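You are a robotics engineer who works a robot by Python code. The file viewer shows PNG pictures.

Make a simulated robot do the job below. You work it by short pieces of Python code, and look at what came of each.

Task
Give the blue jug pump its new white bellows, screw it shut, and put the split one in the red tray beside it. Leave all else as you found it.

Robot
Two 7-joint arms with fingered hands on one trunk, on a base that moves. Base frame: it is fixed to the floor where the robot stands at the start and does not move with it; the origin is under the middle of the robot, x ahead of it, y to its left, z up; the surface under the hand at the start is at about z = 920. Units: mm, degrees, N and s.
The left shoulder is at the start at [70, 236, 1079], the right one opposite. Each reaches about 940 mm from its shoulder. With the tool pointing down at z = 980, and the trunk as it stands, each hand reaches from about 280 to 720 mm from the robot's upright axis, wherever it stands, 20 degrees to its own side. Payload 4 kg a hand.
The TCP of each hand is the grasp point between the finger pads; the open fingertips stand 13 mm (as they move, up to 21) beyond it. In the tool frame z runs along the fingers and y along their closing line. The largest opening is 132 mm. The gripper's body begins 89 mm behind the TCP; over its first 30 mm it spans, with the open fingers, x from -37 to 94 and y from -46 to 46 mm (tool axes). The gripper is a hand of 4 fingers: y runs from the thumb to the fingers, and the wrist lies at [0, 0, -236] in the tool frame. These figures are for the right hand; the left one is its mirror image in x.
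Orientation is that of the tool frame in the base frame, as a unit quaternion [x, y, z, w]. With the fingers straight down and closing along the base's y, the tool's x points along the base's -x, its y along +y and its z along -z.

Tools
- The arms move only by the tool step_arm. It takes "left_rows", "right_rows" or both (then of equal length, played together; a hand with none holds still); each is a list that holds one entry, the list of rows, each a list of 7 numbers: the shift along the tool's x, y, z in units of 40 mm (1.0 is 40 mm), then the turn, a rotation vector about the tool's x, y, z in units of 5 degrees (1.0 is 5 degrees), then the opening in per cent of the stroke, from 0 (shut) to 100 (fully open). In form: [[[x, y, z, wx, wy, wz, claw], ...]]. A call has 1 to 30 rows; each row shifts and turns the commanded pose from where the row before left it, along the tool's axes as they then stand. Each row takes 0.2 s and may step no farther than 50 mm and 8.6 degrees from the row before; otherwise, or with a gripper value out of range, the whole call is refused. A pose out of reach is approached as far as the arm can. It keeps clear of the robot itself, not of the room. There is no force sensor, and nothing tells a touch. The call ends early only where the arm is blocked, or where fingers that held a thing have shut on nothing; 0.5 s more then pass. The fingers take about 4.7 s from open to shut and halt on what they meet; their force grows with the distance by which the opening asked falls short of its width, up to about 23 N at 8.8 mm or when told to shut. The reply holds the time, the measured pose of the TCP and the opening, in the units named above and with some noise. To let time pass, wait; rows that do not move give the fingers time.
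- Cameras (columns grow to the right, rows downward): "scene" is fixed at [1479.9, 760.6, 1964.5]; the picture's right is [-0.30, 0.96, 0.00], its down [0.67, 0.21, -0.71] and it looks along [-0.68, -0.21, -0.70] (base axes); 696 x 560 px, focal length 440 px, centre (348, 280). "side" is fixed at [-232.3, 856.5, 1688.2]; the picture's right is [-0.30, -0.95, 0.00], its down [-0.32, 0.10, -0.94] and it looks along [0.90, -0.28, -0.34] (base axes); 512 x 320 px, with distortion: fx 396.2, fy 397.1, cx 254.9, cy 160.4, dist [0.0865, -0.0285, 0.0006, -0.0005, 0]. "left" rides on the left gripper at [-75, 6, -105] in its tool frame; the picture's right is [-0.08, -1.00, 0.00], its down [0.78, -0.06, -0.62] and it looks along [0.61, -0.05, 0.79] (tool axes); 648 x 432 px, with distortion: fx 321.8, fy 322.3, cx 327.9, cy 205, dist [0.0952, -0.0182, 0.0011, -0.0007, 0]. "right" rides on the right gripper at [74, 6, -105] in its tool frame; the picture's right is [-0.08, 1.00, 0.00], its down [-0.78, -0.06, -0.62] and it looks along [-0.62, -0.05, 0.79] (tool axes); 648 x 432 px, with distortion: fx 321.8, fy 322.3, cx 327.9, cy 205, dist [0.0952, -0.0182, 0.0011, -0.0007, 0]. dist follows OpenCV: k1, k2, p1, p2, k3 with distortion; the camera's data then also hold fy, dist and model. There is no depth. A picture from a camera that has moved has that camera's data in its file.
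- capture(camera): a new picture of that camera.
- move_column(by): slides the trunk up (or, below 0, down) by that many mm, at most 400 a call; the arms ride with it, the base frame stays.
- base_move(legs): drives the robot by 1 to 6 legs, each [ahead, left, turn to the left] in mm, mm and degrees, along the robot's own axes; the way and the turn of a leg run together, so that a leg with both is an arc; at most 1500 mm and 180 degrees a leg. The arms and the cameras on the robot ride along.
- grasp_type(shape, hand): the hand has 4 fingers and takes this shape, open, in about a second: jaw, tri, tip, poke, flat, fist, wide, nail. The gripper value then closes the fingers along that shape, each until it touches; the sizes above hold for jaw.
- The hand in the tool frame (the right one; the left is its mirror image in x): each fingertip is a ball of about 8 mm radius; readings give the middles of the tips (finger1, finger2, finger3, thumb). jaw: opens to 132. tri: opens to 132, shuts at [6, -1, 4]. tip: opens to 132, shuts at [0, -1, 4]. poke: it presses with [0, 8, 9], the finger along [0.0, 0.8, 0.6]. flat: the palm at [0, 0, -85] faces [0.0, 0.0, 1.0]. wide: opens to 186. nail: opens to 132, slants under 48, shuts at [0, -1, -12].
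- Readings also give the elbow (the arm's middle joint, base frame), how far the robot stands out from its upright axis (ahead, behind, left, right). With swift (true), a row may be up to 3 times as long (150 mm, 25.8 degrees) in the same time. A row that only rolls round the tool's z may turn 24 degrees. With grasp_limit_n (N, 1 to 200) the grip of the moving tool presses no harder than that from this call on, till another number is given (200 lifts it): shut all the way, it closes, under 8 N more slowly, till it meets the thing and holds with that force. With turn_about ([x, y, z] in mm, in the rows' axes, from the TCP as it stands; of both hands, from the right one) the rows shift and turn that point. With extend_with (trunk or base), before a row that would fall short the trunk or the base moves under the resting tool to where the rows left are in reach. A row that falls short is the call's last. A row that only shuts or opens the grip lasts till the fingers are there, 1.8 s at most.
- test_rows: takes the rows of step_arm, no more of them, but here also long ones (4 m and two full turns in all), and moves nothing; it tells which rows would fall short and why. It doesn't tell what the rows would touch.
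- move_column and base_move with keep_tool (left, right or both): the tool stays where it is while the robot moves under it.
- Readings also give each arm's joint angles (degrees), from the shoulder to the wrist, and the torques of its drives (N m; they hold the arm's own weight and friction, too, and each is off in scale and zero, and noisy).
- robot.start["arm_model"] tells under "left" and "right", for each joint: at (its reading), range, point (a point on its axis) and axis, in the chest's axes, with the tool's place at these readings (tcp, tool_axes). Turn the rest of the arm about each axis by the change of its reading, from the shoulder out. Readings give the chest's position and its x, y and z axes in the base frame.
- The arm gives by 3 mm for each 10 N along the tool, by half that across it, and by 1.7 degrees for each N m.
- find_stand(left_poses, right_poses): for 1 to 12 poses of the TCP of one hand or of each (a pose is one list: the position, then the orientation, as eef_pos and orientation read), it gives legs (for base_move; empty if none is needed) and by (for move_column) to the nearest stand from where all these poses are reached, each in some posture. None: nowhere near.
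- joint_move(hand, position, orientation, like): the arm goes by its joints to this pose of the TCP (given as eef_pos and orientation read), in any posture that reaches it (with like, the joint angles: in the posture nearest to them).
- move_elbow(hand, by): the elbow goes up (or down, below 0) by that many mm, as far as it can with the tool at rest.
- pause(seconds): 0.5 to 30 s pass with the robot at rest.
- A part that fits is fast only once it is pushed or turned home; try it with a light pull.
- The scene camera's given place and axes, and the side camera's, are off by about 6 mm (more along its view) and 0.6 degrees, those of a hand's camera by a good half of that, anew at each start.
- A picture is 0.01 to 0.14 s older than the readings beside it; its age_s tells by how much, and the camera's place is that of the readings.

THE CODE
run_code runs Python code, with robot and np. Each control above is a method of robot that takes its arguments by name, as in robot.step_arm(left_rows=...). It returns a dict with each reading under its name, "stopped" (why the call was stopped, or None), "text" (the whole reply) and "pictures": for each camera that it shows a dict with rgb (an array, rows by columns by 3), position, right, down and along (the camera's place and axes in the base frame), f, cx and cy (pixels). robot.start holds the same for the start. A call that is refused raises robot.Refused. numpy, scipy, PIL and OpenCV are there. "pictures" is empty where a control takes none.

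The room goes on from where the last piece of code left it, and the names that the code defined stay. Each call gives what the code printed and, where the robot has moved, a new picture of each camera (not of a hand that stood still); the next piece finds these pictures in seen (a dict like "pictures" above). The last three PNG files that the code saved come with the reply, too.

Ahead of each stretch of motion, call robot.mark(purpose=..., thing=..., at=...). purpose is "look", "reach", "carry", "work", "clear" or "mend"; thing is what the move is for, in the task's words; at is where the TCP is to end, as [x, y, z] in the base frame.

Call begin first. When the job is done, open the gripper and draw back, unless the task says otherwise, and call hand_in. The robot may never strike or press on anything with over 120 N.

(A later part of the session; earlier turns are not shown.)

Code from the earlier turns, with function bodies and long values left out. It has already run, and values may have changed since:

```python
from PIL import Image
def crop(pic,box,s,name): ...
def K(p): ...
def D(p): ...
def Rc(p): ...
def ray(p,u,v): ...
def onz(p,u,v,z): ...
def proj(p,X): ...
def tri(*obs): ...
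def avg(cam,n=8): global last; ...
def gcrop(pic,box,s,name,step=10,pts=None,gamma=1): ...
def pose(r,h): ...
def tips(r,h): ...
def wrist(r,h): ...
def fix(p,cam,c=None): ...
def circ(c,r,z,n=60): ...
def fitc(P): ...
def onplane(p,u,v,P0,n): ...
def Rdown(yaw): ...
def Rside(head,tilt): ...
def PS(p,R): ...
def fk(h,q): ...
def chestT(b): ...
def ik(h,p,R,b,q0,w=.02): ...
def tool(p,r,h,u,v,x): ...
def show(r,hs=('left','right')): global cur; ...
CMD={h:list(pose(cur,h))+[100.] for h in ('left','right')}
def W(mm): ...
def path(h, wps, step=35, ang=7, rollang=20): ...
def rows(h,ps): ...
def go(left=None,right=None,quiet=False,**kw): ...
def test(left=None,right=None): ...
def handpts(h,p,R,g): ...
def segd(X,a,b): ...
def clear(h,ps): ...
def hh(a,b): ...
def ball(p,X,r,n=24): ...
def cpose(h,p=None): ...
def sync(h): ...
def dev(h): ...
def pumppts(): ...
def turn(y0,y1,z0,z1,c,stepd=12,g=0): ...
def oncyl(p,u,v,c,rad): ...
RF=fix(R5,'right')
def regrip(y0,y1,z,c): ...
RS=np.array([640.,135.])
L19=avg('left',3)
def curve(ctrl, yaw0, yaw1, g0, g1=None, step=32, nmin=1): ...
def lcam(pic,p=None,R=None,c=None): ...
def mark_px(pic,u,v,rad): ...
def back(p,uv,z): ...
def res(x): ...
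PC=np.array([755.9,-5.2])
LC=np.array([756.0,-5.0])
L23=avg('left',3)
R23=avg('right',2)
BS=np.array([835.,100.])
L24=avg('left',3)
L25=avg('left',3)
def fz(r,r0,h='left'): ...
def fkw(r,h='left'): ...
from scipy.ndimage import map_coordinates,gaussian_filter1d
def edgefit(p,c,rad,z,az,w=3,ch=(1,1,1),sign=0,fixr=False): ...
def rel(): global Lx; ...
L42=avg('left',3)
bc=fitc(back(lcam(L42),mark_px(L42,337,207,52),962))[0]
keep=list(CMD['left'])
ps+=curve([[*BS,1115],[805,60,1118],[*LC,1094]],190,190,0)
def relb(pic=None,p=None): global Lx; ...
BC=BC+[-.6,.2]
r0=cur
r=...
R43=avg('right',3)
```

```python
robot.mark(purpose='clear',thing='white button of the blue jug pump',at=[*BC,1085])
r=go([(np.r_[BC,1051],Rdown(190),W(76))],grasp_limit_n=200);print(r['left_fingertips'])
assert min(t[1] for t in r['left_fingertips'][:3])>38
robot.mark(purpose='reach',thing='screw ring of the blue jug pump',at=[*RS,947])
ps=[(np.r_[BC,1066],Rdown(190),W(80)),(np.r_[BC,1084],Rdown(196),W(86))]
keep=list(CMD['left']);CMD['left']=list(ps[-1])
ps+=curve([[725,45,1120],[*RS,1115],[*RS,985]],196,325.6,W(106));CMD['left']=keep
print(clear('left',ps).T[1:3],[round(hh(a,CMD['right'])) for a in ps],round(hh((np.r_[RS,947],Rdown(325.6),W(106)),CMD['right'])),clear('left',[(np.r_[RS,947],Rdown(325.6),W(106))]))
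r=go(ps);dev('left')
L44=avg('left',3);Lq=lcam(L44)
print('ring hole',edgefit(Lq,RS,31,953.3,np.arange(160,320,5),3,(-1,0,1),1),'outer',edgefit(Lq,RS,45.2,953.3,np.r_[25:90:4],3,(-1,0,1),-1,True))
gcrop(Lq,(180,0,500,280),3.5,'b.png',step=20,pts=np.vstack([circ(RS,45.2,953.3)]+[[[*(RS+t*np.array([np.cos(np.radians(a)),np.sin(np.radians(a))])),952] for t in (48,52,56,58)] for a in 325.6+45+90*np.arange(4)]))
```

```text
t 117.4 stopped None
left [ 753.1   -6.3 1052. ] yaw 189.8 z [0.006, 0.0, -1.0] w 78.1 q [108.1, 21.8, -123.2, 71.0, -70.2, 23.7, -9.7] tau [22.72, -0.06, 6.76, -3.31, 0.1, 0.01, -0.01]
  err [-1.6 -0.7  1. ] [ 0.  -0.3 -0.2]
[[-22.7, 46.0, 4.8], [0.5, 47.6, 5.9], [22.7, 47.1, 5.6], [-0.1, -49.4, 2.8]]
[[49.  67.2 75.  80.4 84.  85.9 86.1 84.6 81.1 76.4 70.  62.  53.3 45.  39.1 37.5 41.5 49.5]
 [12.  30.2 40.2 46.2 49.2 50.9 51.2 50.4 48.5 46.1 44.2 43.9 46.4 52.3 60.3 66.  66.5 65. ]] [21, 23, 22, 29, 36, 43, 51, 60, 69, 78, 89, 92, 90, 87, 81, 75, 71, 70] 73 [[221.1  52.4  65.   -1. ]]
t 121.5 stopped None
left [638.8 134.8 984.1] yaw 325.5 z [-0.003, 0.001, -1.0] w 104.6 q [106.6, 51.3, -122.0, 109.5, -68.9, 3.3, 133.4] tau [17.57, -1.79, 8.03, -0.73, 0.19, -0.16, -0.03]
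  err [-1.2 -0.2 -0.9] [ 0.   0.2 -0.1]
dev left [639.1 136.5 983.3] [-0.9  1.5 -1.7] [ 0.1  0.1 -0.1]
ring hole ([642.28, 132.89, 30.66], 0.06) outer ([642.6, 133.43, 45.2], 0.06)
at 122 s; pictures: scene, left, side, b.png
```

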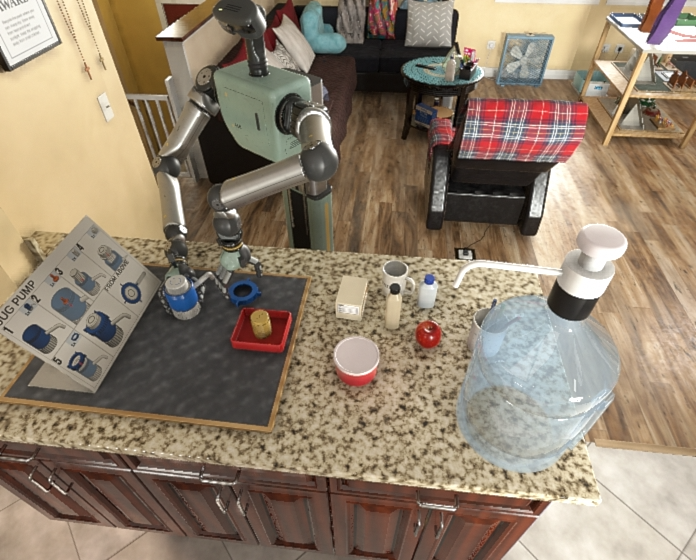

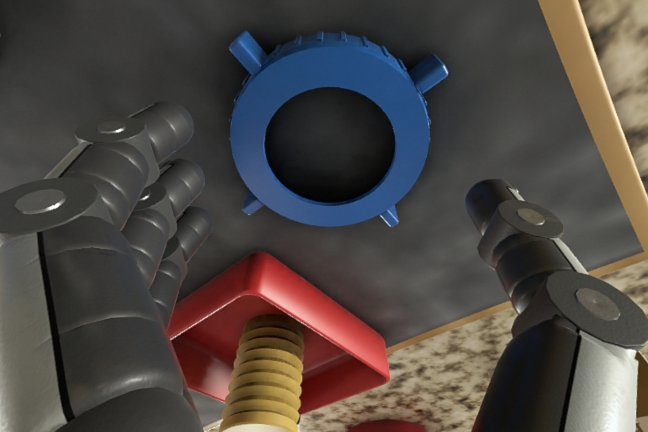

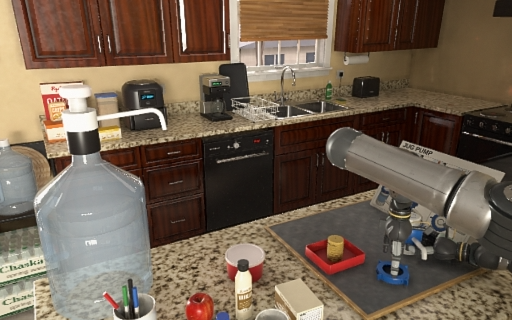

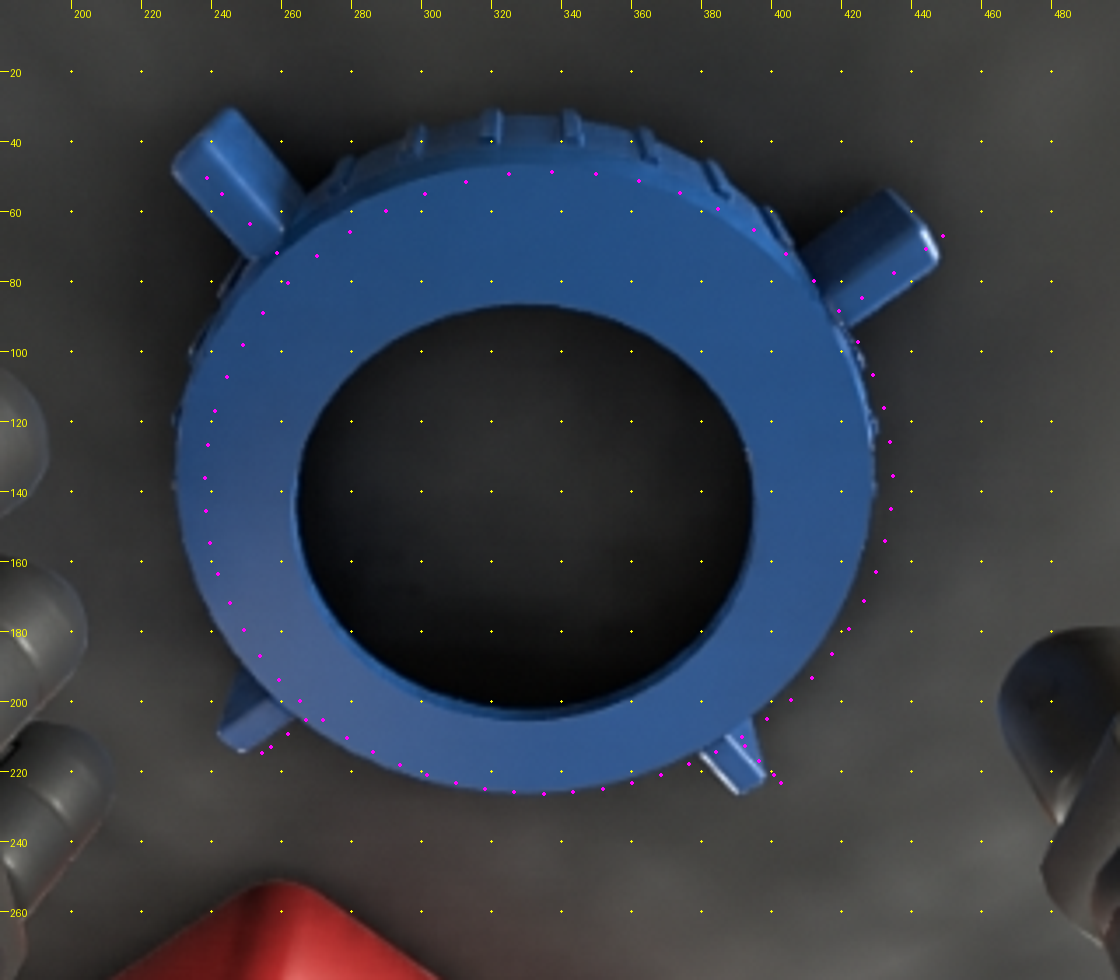

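```python
RC=np.array([642.3,133.2]);Y=325.3
r=go([(np.r_[RC,z],Rdown(Y),W(106)) for z in (968,955,948)]);dev('left')
r=go(path('left',[(None,None,0)]));print(r['left_fingertips'])
L45=avg('left',3)
assert 76<r['left_width']<90
robot.mark(purpose='carry',thing='screw ring of the blue jug pump',at=[*LC,1041])
ps=[(np.r_[RC,962],Rdown(Y),0),(np.r_[RC,990],Rdown(Y),0)]
keep=list(CMD['left']);CMD['left']=list(ps[-1])
ps+=curve([[*RC,1115],[715,45,1120],[*LC,1087]],Y,Y,0);CMD['left']=keep
print([(round(np.linalg.norm(a[0][:2]-PC)),round(a[0][2]-15)) for a in ps],[round(hh(a,CMD['right'])) for a in ps])
r=go(ps);dev('left')
L46=avg('left',4);Lq=lcam(L46)
gcrop(Lq,(180,0,500,300),3.5,'b.png',step=20,pts=np.vstack([circ(PC,41.9,1037.3),circ(PC,15,1059.5),circ(LC,30.7,1087+6)]))
```

```text
t 122.7 stopped None
left [640.7 133.3 947.5] yaw 325.3 z [-0.001, -0.003, -1.0] w 104.6 q [101.7, 49.9, -122.5, 106.5, -65.4, 0.6, 131.8] tau [16.4, -0.38, 7.83, -0.32, 0.3, -0.13, -0.01]
  err [-1.6  0.1 -0.5] [-0.2  0.  -0. ]
dev left [642.1 135.3 946.1] [-0.2  2.1 -1.9] [0. 0. 0.]
t 124.8 stopped None
left [640.6 133.4 947.4] yaw 325.3 z [-0.001, -0.003, -1.0] w 81.6 q [101.7, 50.0, -122.5, 106.6, -65.4, 0.5, 131.8] tau [16.99, -1.42, 7.43, -0.61, 0.11, 0.03, -0.1]
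  err [-1.7  0.2 -0.6] [-0.2  0.  -0. ]
[[-22.1, 47.0, 5.0], [0.0, 52.3, 6.4], [23.2, 45.8, 5.0], [0.4, -53.4, 4.0]]
[(179, 947), (179, 975), (176, 1006), (167, 1036), (148, 1062), (122, 1079), (92, 1088), (61, 1089), (29, 1083), (0, 1072)] [99, 105, 115, 122, 123, 114, 95, 78, 65, 59]
t 127.4 stopped None
left [ 755.5   -6.  1086.6] yaw 325.3 z [0.005, -0.002, -1.0] w 81.4 q [112.4, 21.3, -124.9, 71.1, -71.2, 27.7, 125.3] tau [22.93, -0.92, 6.57, -4.1, 0.28, 0.0, -0.02]
  err [-0.5 -1.  -0.4] [-0.1 -0.3 -0. ]
dev left [ 754.8   -6.3 1086.7] [-1.2 -1.3 -0.3] [-0.1 -0.2 -0.1]
at 127 s; pictures: scene, left, side, b.png
```

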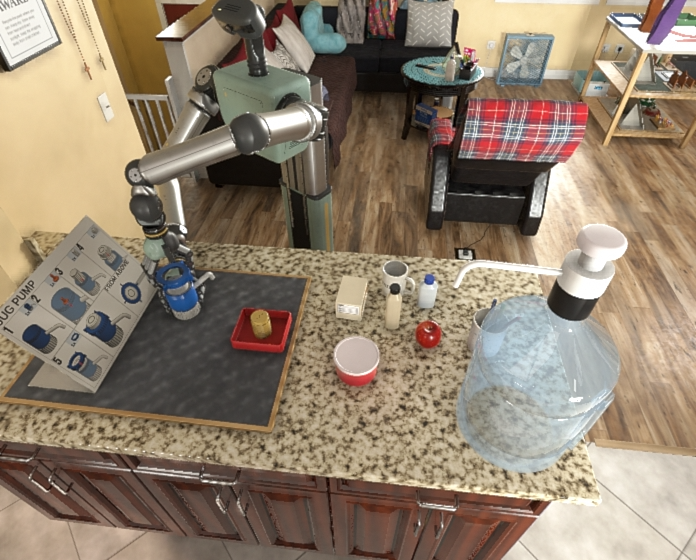

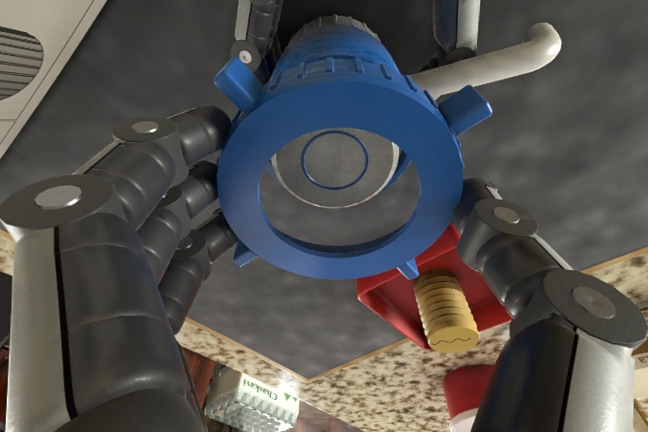

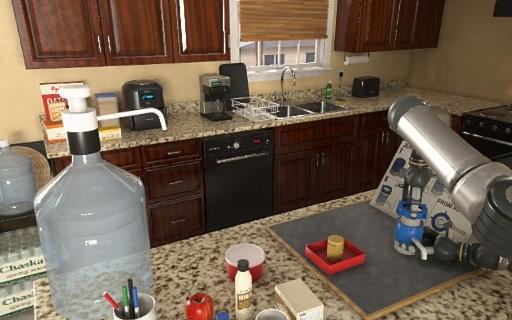

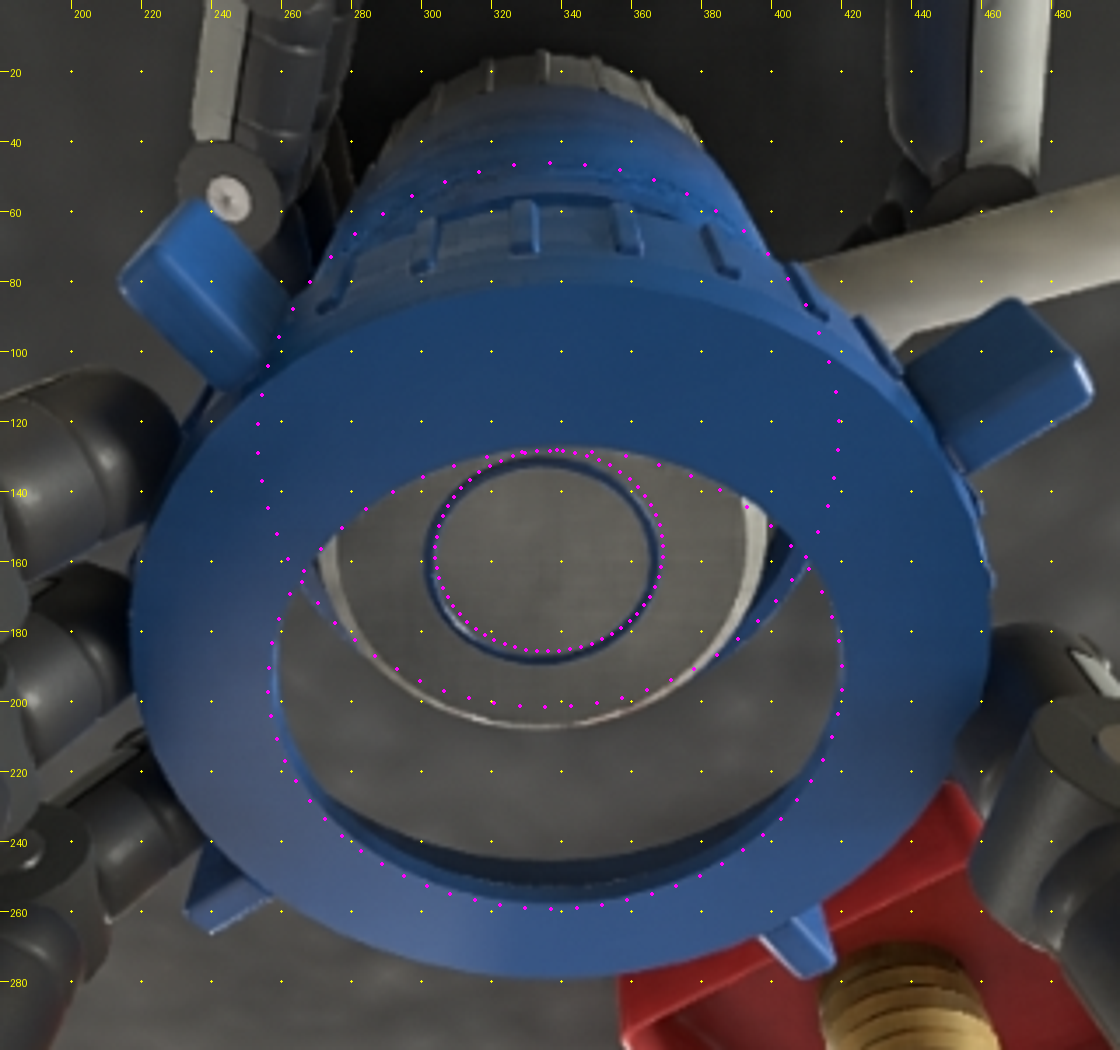

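```python
def ringc(pic,p,yaw,dz):
    Lq=lcam(pic,p);a=yaw-90
    return edgefit(Lq,np.array(p[:2]),30.7,p[2]+dz,np.arange(a-80,a+81,5),2,(-1,0,1),1),edgefit(Lq,np.array(p[:2]),45.2,p[2]+dz,np.r_[a+150:a+211:4,a+60:a+80:4,a-75:a-55:4],2,(-1,0,1),-1)
for dz in (4,5,6,7): print(dz,ringc(L46,[*LC,1087],Y,dz),'| before',ringc(L19,[756.4,-5.5,1100],235.6,dz+2))
Lq=lcam(L46)
uv=mark_px(L46,334,159.5,38);X=back(Lq,uv,1059.5);k=np.abs(np.linalg.norm(X[:,:2]-PC-[1.3,.5],axis=1)-15)<1.3;print(fitc(X[k&(uv[:,1]>134)]))
print('body',edgefit(Lq,PC,41.9,1037.3,np.r_[Y+28:Y+42:2,Y+138:Y+152:2],2,(-1,0,1),-1,True))
```

```text
4 (([755.93, -4.29, 30.78], 0.07), ([756.05, -4.14, 45.86], 0.09)) | before (([757.13, -7.24, 30.88], 0.02), ([757.51, -7.4, 45.74], 0.08))
5 (([755.56, -4.95, 30.47], 0.1), ([755.68, -4.82, 45.39], 0.1)) | before (([756.39, -6.85, 30.53], 0.03), ([756.8, -6.97, 45.3], 0.09))
6 (([755.15, -5.67, 30.1], 0.07), ([755.33, -5.49, 44.93], 0.11)) | before (([755.67, -6.47, 30.2], 0.01), ([756.1, -6.61, 44.81], 0.09))
7 (([754.84, -6.32, 29.84], 0.09), ([754.97, -6.17, 44.46], 0.1)) | before (([754.98, -6.11, 29.89], 0.02), ([755.38, -6.21, 44.34], 0.11))
(array([757.4,  -4.3,  15. ]), np.float64(1.0850759523724332))
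body ([756.91, -3.31, 41.9], 0.05)
at 127 s; pictures: none, as the robot has not moved
```

```python
SC=LC+[1.1,.4];r0=cur
for z,s in ((1062,12),(1056,2),(1050,2),(1045,2.5),(1043,2),(1041.5,2)):
    r=go(path('left',[([*SC,z],None,0,s)])) if z!=1062 else None
    if r is None:
        ps=path('left',[([*SC,1063],None,0,12),([*SC,1056],None,0,2.4)]);r=go(ps);F=fz(r,r0);print(1056,F);break
L47=avg('left',3);Lq=lcam(L47);R47=avg('right',2)
print(ringc(L47,CMD['left'][0],Y,4.6),fitc(back(Lq,mark_px(L47,339,192,46),1059.5)))
gcrop(R47,(0,0,648,200),2,'a.png',step=20)
```

```text
t 128.9 stopped None
left [ 754.7   -4.6 1055.3] yaw 325.2 z [0.005, -0.004, -1.0] w 81.4 q [109.3, 21.8, -124.6, 71.4, -69.1, 24.9, 126.1] tau [22.94, 0.1, 6.72, -3.18, 0.3, -0.12, -0.02]
  err [-2.4  0.  -0.7] [-0.3 -0.3 -0.1]
1056 [ 1.3 -1.2 -0.9]
(([756.94, -3.85, 30.86], 0.02), ([756.94, -4.19, 45.56], 0.06)) (array([757.8,  -5.9,  14.9]), np.float64(0.9849660358216425))
at 129 s; pictures: scene, left, side, a.png
```

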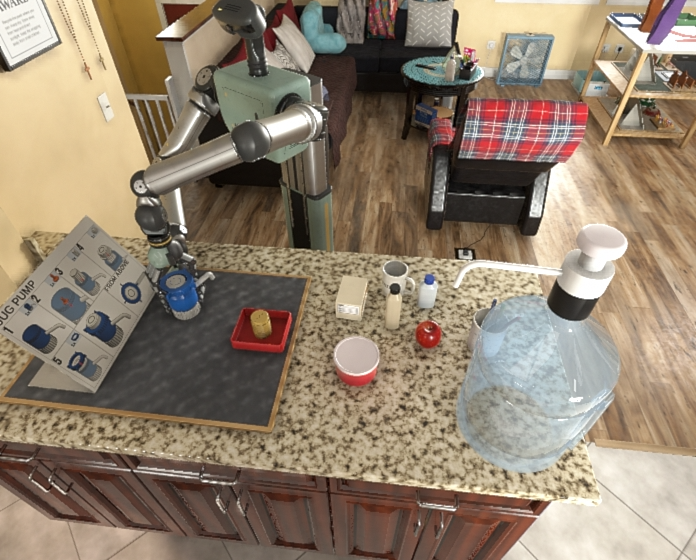

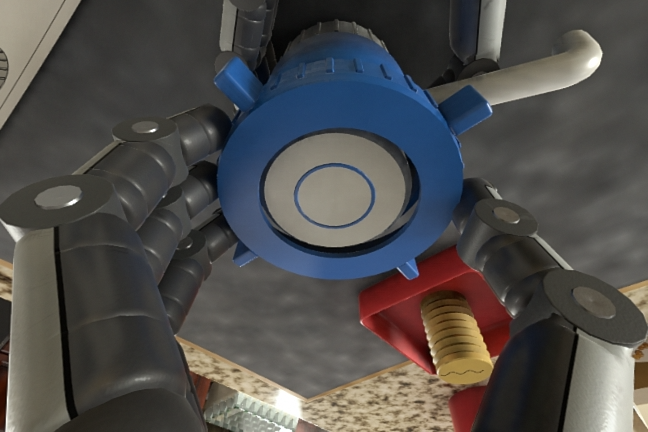

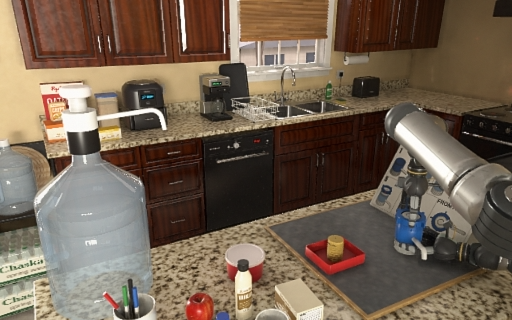

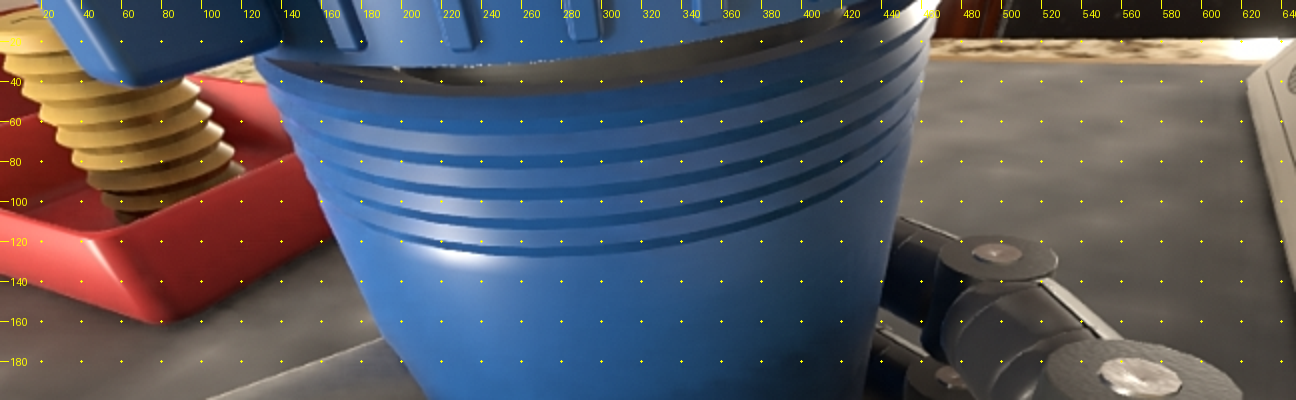

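```python
SC=SC+[.6,-1.0];r0=cur
for z in (1050.5,1046,1043.5,1042,1040.5):
    r=go(path('left',[([*SC,z],None,0,2.3)]));F=fz(r,r0);print(z,F)
    if F[2]>3: break
L48=avg('left',3);Lq=lcam(L48);R48=avg('right',2)
gcrop(R48,(0,0,648,200),2,'a.png',step=20)
```

```text
t 130.0 stopped None
left [ 755.9   -6.5 1051.1] yaw 325.0 z [0.005, -0.004, -1.0] w 81.4 q [108.6, 21.5, -124.6, 70.7, -68.8, 24.8, 125.9] tau [21.92, -1.47, 6.85, -3.88, 0.39, -0.18, 0.05]
  err [-1.8 -0.9  0.6] [-0.3 -0.3 -0.3]
1050.5 [-1.5  2.5  2.8]
t 130.7 stopped None
left [ 755.8   -6.4 1046.9] yaw 325.0 z [0.005, -0.004, -1.0] w 81.4 q [108.8, 21.1, -126.0, 71.0, -67.4, 25.3, 126.7] tau [22.58, -0.38, 7.1, -3.9, 0.54, -0.18, -0.03]
  err [-1.9 -0.8  0.9] [-0.3 -0.3 -0.3]
1046 [-1.6  1.6  1.4]
t 131.2 stopped None
left [ 755.2   -5.7 1044.6] yaw 325.2 z [0.005, -0.004, -1.0] w 81.1 q [108.6, 21.2, -126.0, 71.0, -67.3, 25.1, 126.7] tau [23.16, -0.31, 6.61, -4.06, 0.61, -0.45, 0.03]
  err [-2.5 -0.1  1.1] [-0.3 -0.3 -0.1]
1043.5 [-2.3  1.1  1. ]
t 131.6 stopped None
left [ 756.1   -6.1 1043.9] yaw 325.2 z [0.005, -0.002, -1.0] w 81.0 q [108.4, 21.1, -126.1, 70.8, -67.3, 25.2, 126.6] tau [22.93, -0.89, 6.85, -4.52, 0.73, -0.58, -0.05]
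  err [-1.6 -0.5  1.9] [-0.1 -0.3 -0.1]
1042 [-3.4  2.4  2. ]
t 132.0 stopped None
left [ 756.1   -6.4 1043.5] yaw 325.2 z [0.004, 0.0, -1.0] w 80.9 q [108.3, 20.9, -126.1, 70.5, -67.3, 25.4, 126.5] tau [20.63, -0.68, 6.44, -4.51, 0.94, -0.71, -0.03]
  err [-1.6 -0.8  3. ] [ 0.  -0.3 -0.1]
1040.5 [-4.7  3.1  6.5]
at 132 s; pictures: scene, left, side, a.png
```

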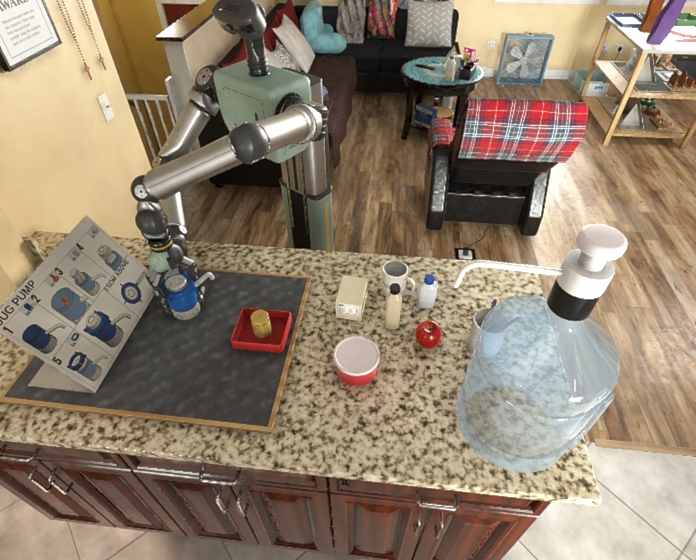

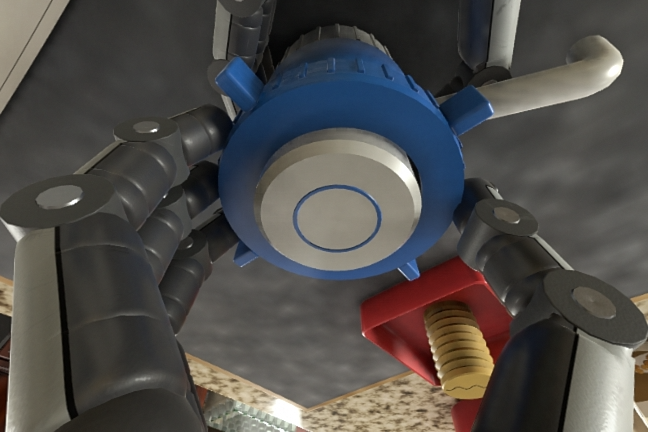

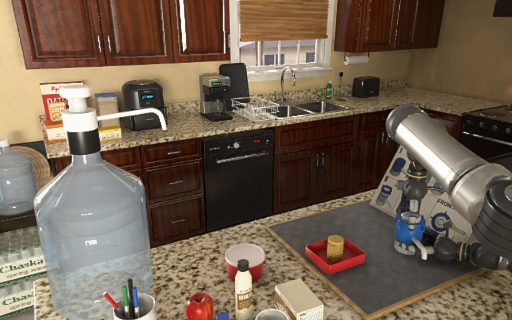

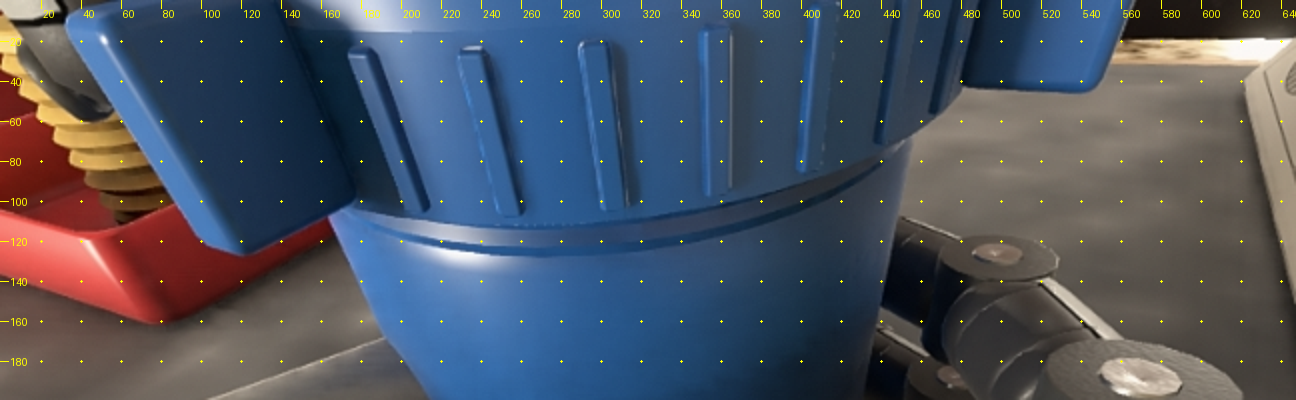

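```python
SC=np.array([756.7,-5.1])
robot.mark(purpose='work',thing='screw ring of the blue jug pump',at=[*SC,1039])
r=go(turn(Y,285,1040.5,1040.6,SC,10)+turn(285,150.6,1040.6,1039.6,SC,17));print(fz(r,r0),r['left_fingertips'])
R49=avg('right',2);gcrop(R49,(0,0,648,350),2,'a.png',step=20)
```

```text
t 135.0 stopped None
left [ 754.2   -4.4 1041.6] yaw 150.4 z [0.003, -0.001, -1.0] w 81.0 q [108.9, 21.0, -127.1, 71.6, -66.2, 25.5, -47.4] tau [22.03, -0.43, 5.6, -4.19, 0.76, -0.62, -0.02]
  err [-2.5  0.7  2. ] [-0.  -0.2 -0.2]
[-3.6  1.2  3.8] [[-22.1, 47.0, 5.0], [0.0, 52.3, 6.4], [23.2, 45.8, 5.0], [0.2, -54.4, 4.4]]
at 135 s; pictures: scene, left, side, a.png
```

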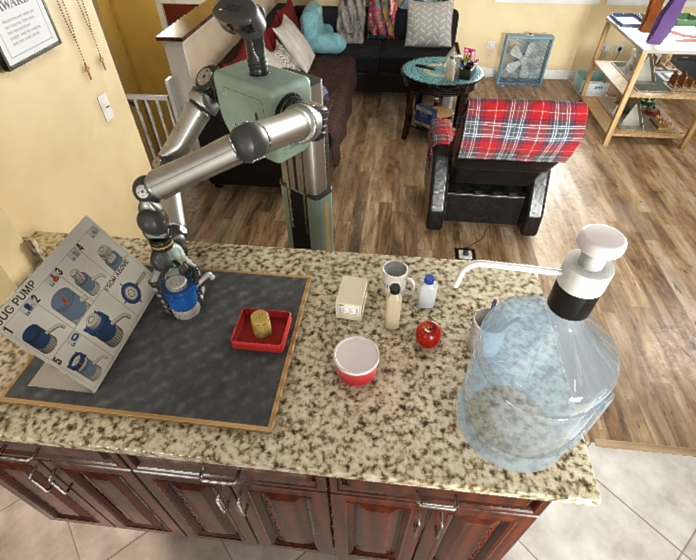

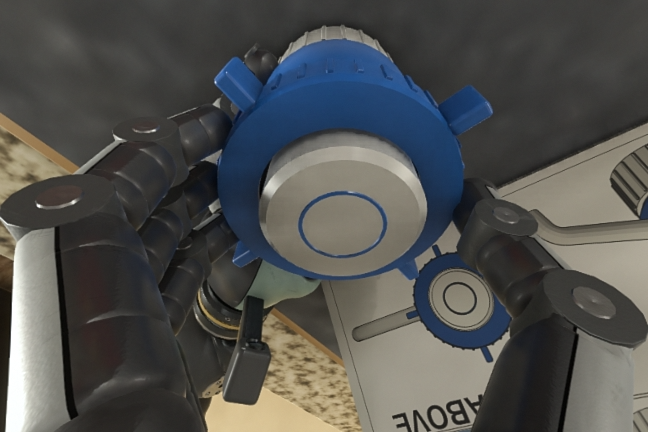

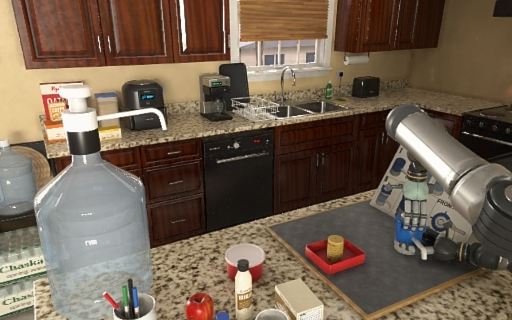

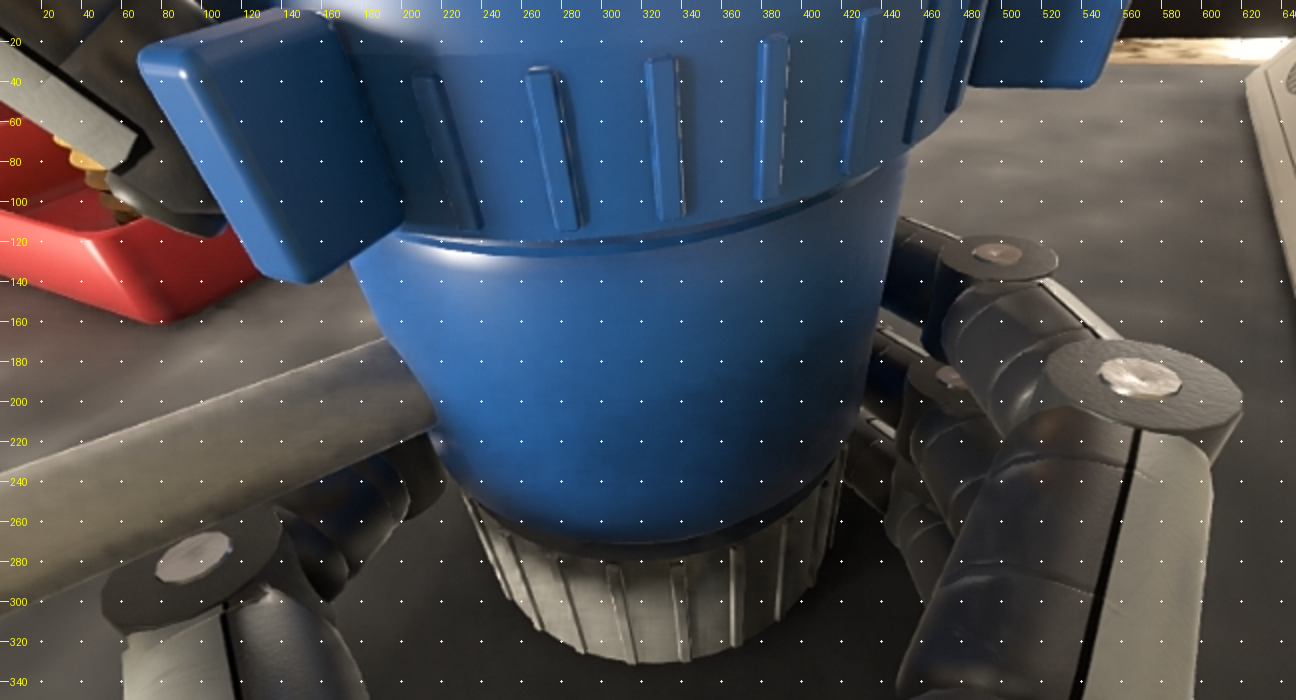

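```python
SC=np.array([756.4,-5.1])
r=go(turn(150.6,30,1039.6,1038.9,SC,18));print(fz(r,r0))
R50=avg('right',2)
assert not r['stopped']
robot.mark(purpose='reach',thing='screw ring of the blue jug pump',at=[*SC,1039])
r=regrip(30,300,1039.3,SC)
R51=avg('right',2);rfree=r
robot.mark(purpose='work',thing='screw ring of the blue jug pump',at=[*SC,1036.5])
r=go([(CMD['left'][0],CMD['left'][1],0)]+turn(300,30,1039.3,1036.5,SC,18));print(fz(r,rfree),r['left_fingertips'])
R52=avg('right',2)
gcrop(R51,(0,0,648,160),2.2,'a.png',step=20);gcrop(R52,(0,0,648,350),2.2,'b.png',step=20)
```

```text
t 136.7 stopped None
left [ 752.9   -4.9 1040.7] yaw 29.9 z [0.002, -0.004, -1.0] w 81.0 q [111.3, 19.6, -132.9, 72.9, -60.9, 28.9, -164.8] tau [20.19, -1.47, 5.22, -3.39, 0.56, 0.22, -0.06]
  err [-3.5  0.2  1.8] [-0.2 -0.1 -0.1]
[-1.6  1.7  6.2]
t 138.6 stopped None
left [ 753.6   -6.1 1040. ] yaw 30.0 z [0.003, -0.002, -1.0] w 107.8 q [111.4, 19.6, -132.9, 73.1, -60.8, 29.0, -164.5] tau [22.42, 0.05, 5.73, -4.18, 0.17, -0.11, 0.03]
  err [-2.8 -1.   0.2] [-0.1 -0.2 -0. ]
t 142.6 stopped None
left [ 755.7   -4.7 1040.5] yaw 300.0 z [0.009, -0.002, -1.0] w 107.3 q [105.2, 22.8, -119.6, 69.7, -72.1, 20.6, 98.6] tau [22.57, -0.04, 6.76, -3.25, 0.36, -0.04, -0.05]
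  err [-0.7  0.4  1.2] [-0.1 -0.5  0. ]
dev left [ 755.8   -3.6 1040.5] [-0.6  1.5  1.2] [-0.  -0.6 -0. ]
t 147.7 stopped None
left [ 754.4   -5.3 1037.5] yaw 29.7 z [0.003, 0.001, -1.0] w 80.7 q [112.0, 18.7, -135.3, 73.4, -58.5, 30.0, -163.5] tau [21.83, -1.19, 5.85, -4.38, 0.67, -0.5, -0.04]
  err [-2.  -0.2  1. ] [ 0.  -0.2 -0.3]
[-3.4  1.7  3.6] [[-22.9, 47.6, 4.8], [-0.4, 52.6, 4.1], [23.1, 46.4, 4.8], [-0.2, -54.9, 3.8]]
at 148 s; pictures: scene, left, side, a.png, b.png
```

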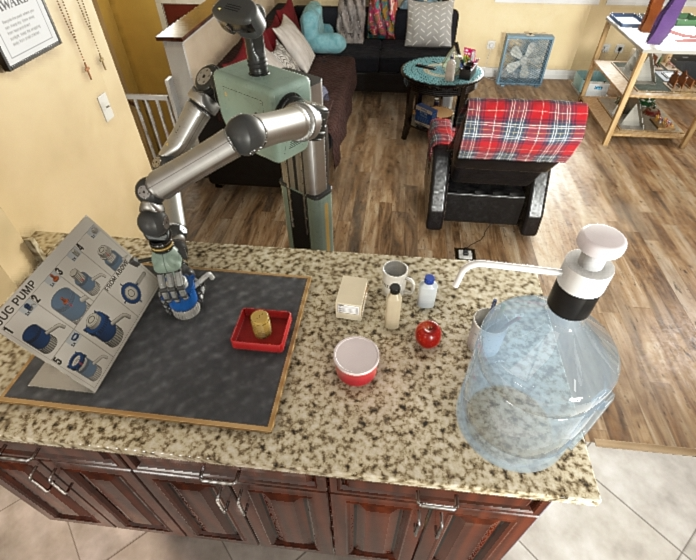

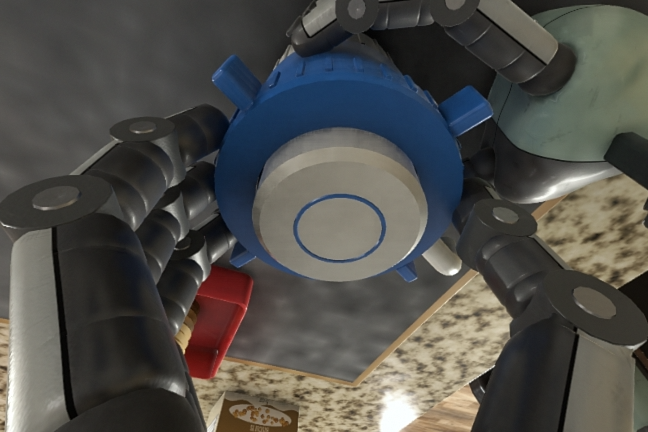

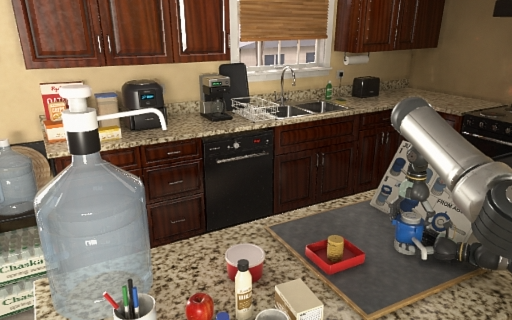

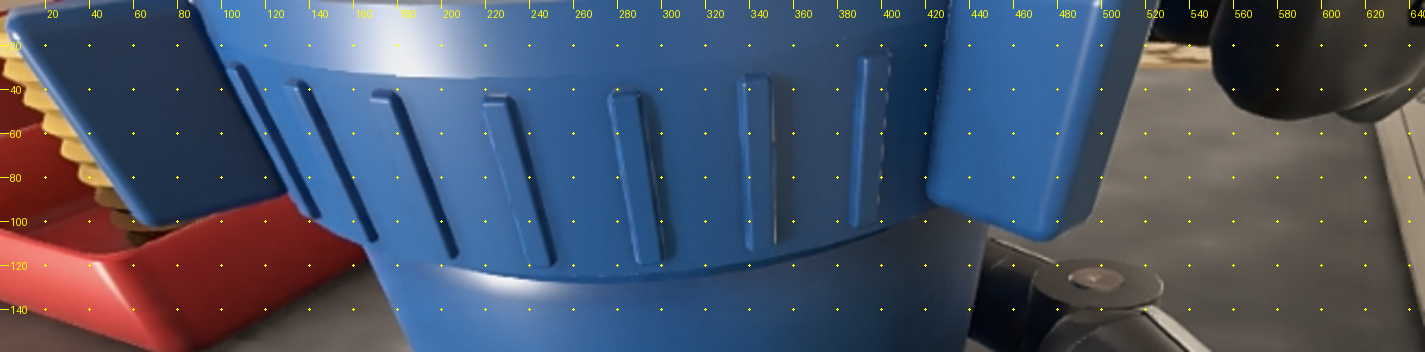

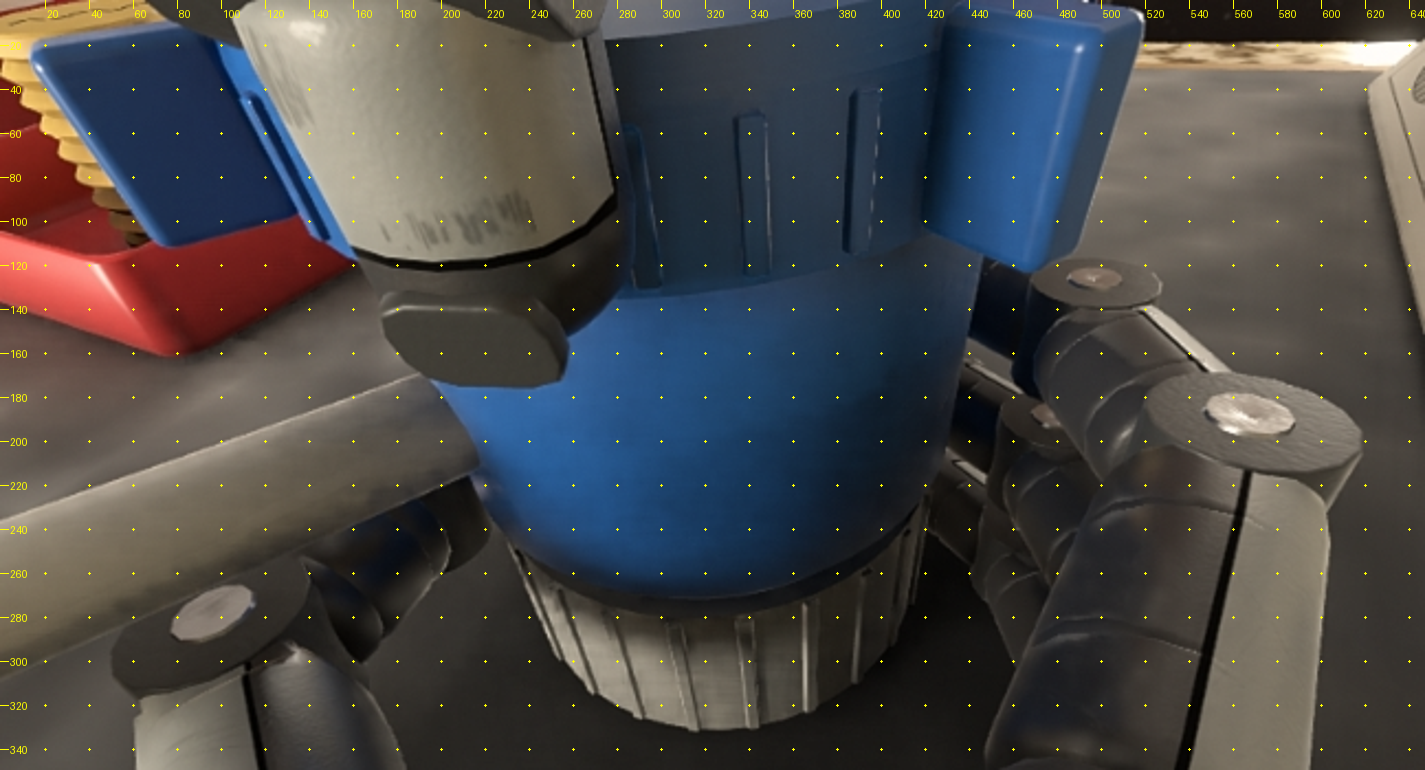

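```python
robot.mark(purpose='reach',thing='screw ring of the blue jug pump',at=[*SC,1036])
r=regrip(30,300,1036.3,SC);rfree=r
R53=avg('right',2)
robot.mark(purpose='work',thing='screw ring of the blue jug pump',at=[*SC,1034.5])
r=go([(CMD['left'][0],CMD['left'][1],0)]+turn(300,175,1036.3,1034.9,SC,18)+turn(175,157,1034.9,1034.7,SC,9));print(fz(r,rfree),r['left_fingertips'])
R54=avg('right',2);L54=avg('left',2)
gcrop(R53,(0,0,648,350),2,'a.png',step=20);gcrop(R54,(0,0,648,350),2,'b.png',step=20)
```

```text
t 149.4 stopped None
left [ 754.1   -5.2 1037.7] yaw 30.0 z [0.004, -0.0, -1.0] w 105.6 q [112.2, 18.9, -135.2, 73.9, -58.5, 29.6, -163.0] tau [22.37, -0.04, 5.83, -4.25, 0.15, 0.01, 0.0]
  err [-2.3 -0.1  0.9] [-0.  -0.3 -0. ]
t 153.2 stopped None
left [ 756.9   -5.5 1037.5] yaw 299.9 z [0.003, -0.003, -1.0] w 105.9 q [104.8, 22.6, -119.7, 69.4, -71.8, 20.6, 98.4] tau [22.59, -0.44, 7.04, -2.54, 0.28, -0.1, 0.03]
  err [ 0.5 -0.4  1.2] [-0.2 -0.2 -0.1]
dev left [ 757.2   -5.1 1036.2] [ 0.8  0.  -0.1] [-0.1 -0.2 -0.1]
t 157.0 stopped None
left [ 753.4   -4.7 1036.7] yaw 157.2 z [-0.001, 0.002, -1.0] w 80.7 q [108.6, 20.5, -128.2, 71.3, -65.2, 26.1, -40.2] tau [21.59, -1.37, 5.64, -3.72, 0.58, -0.64, -0.29]
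  err [-3.   0.4  2. ] [0.1 0.1 0.2]
[-3.8  1.3  4.2] [[-22.6, 47.1, 4.6], [0.3, 52.1, 5.6], [22.9, 46.3, 4.9], [0.7, -54.4, 2.8]]
at 157 s; pictures: scene, left, side, a.png, b.png
```

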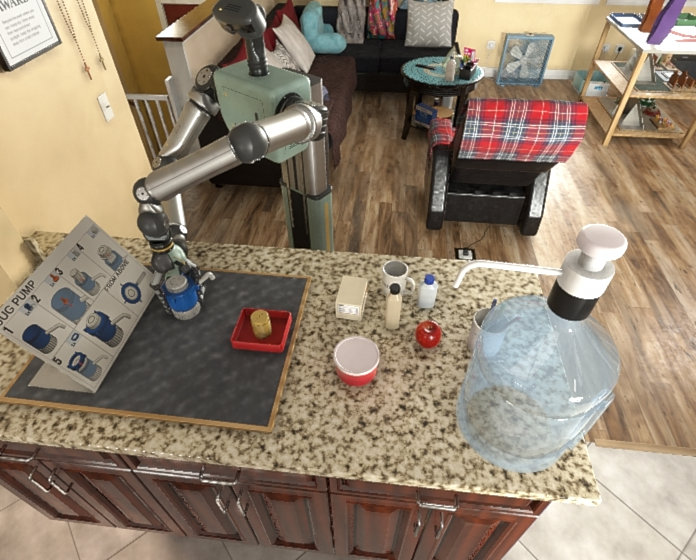

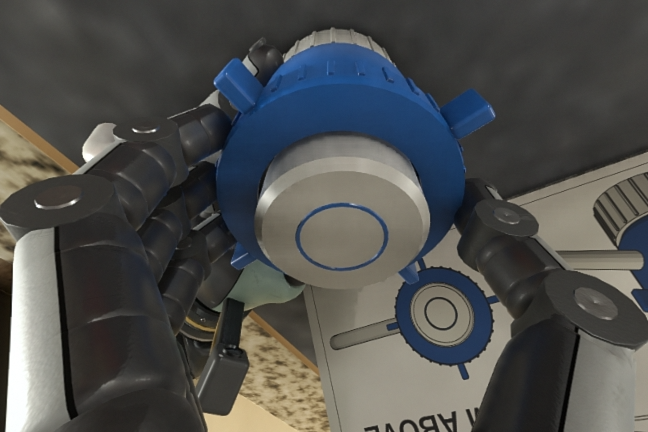

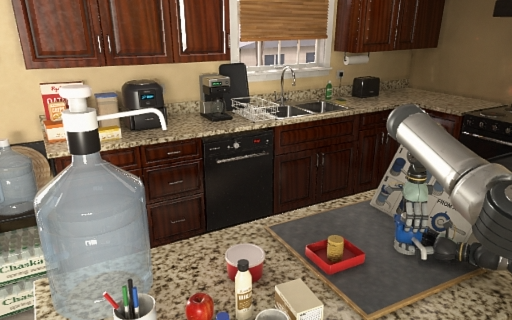

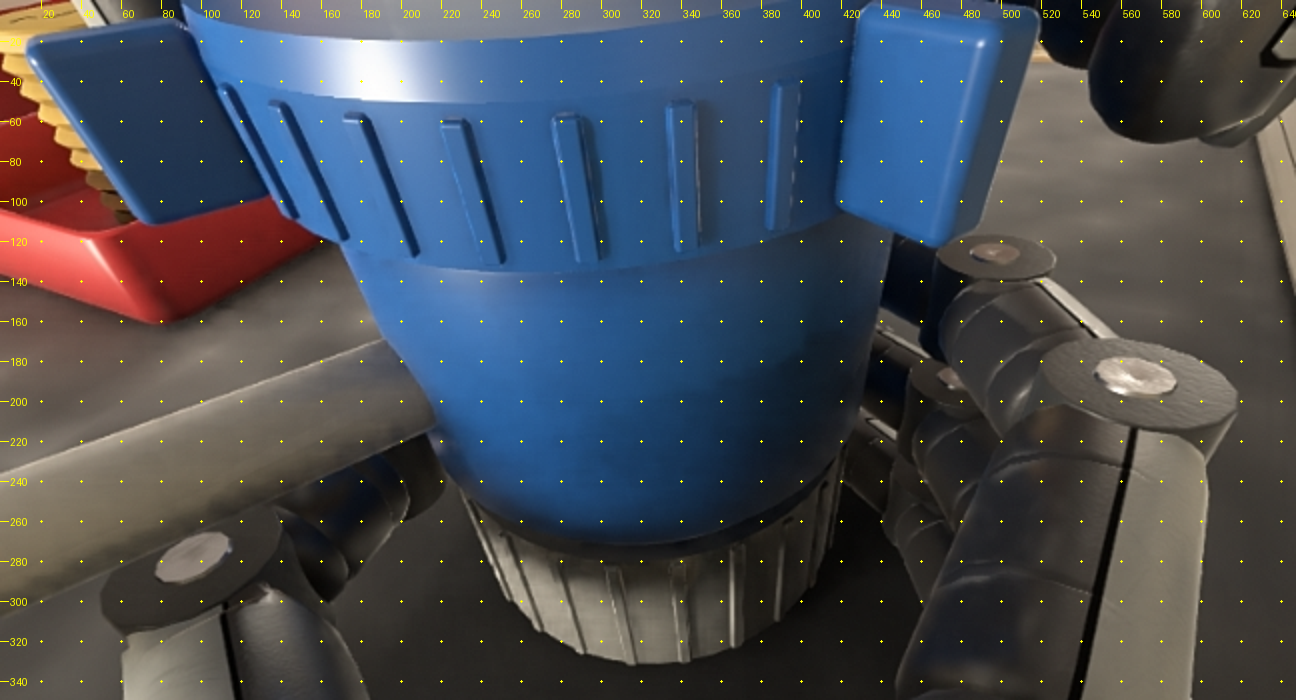

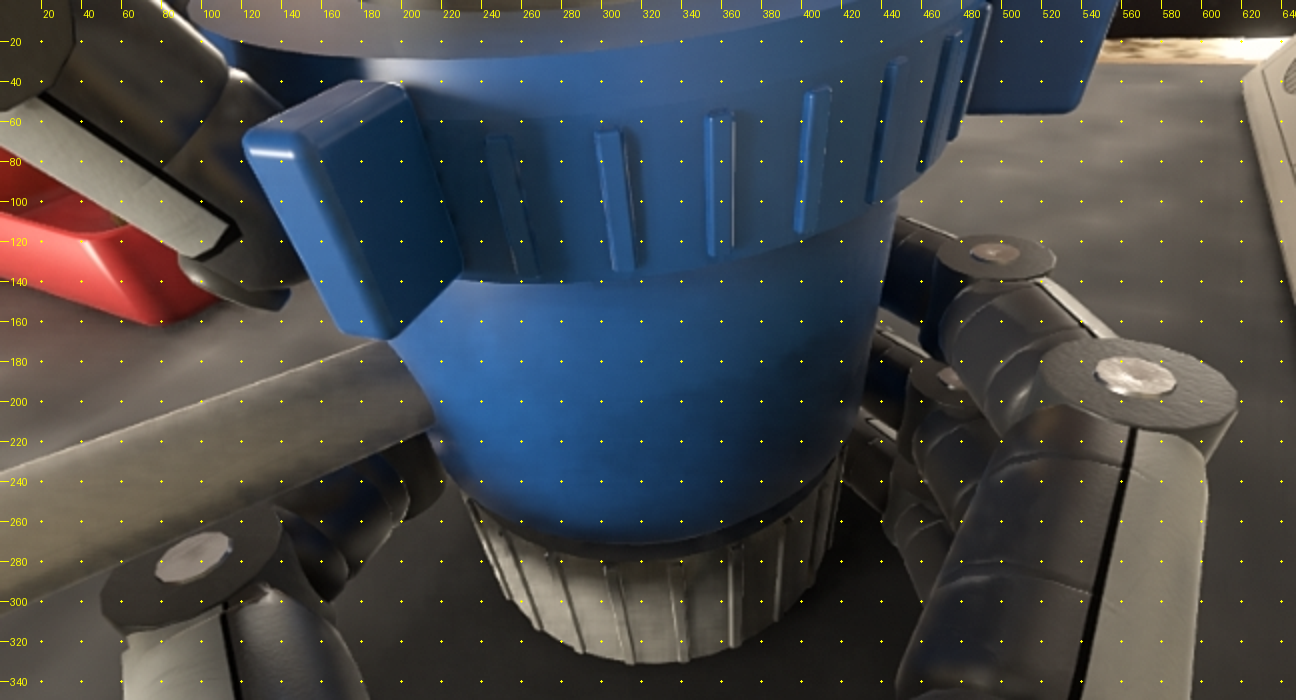

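```python
def unwrap(pic,rad,z0,z1):
    az=np.radians(np.arange(195,245,.1));g=pic['rgb'].astype(float).sum(2);o=0
    for z in np.arange(z0,z1,1.):
        uv=proj(RF,np.c_[PC[0]+rad*np.cos(az),PC[1]+rad*np.sin(az),np.full(len(az),z)]);o=o+map_coordinates(g,[uv[:,1],uv[:,0]],order=1)
    return o-gaussian_filter1d(o,15)
def rot(a,b,rad,z0,z1,lo=-7,hi=3):
    A=unwrap(a,rad,z0,z1);B=unwrap(b,rad,z0,z1);ks=np.arange(lo*10,hi*10+1)
    return ks[np.argmax([A[170:430]@B[170+k:430+k] for k in ks])]/10
y=157;prev=R54;log=[]
for i in range(6):
    r=go(turn(y,y-5,1034.7,1034.7,SC,2.5));y-=5
    Rn=avg('right',2);dr=rot(prev,Rn,46,1025,1034);db=rot(prev,Rn,41,940,962);prev=Rn;log.append(Rn)
    t7=r['left_joint torques'][6];print('yaw',y,'ring',dr,'body',db,'t7',t7)
    if abs(t7)>.75 or dr-db>-2.5 or r['stopped']: break
gcrop(Rn,(0,0,648,350),2,'b.png',step=20)
```

```text
t 157.7 stopped None
left [ 753.7   -4.7 1036.7] yaw 152.3 z [-0.002, 0.003, -1.0] w 80.7 q [108.0, 20.7, -127.0, 70.7, -66.4, 25.5, -46.0] tau [22.7, -0.2, 5.6, -3.79, 0.48, -0.64, -0.28]
  err [-2.7  0.4  2. ] [0.2 0.1 0.3]
yaw 152 ring -4.6 body -0.1 t7 -0.28
t 158.5 stopped None
left [ 753.8   -4.8 1036.6] yaw 147.7 z [0.001, -0.002, -1.0] w 80.7 q [108.5, 20.8, -127.8, 71.3, -65.4, 25.8, -49.9] tau [22.09, -0.77, 6.34, -4.06, 1.05, -0.69, -0.28]
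  err [-2.6  0.3  1.9] [-0.1 -0.1  0.7]
yaw 147 ring -5.0 body 0.0 t7 -0.28
t 159.2 stopped None
left [ 753.8   -4.6 1036.7] yaw 142.8 z [-0.004, -0.002, -1.0] w 80.7 q [108.9, 20.6, -128.7, 71.5, -64.6, 26.5, -54.4] tau [22.67, -0.97, 7.06, -3.59, 0.9, -0.7, -0.59]
  err [-2.6  0.5  2. ] [-0.1  0.2  0.8]
yaw 142 ring -4.5 body -0.2 t7 -0.59
t 159.8 stopped None
left [ 753.4   -4.7 1036.7] yaw 138.9 z [0.003, -0.001, -1.0] w 80.3 q [108.5, 20.9, -127.6, 71.5, -65.5, 25.5, -58.5] tau [22.98, -1.74, 6.16, -4.12, 1.24, -1.08, -1.17]
  err [-3.   0.4  2. ] [-0.1 -0.2  1.9]
yaw 137 ring -2.6 body -2.4 t7 -1.17
at 160 s; pictures: scene, left, side, b.png
```

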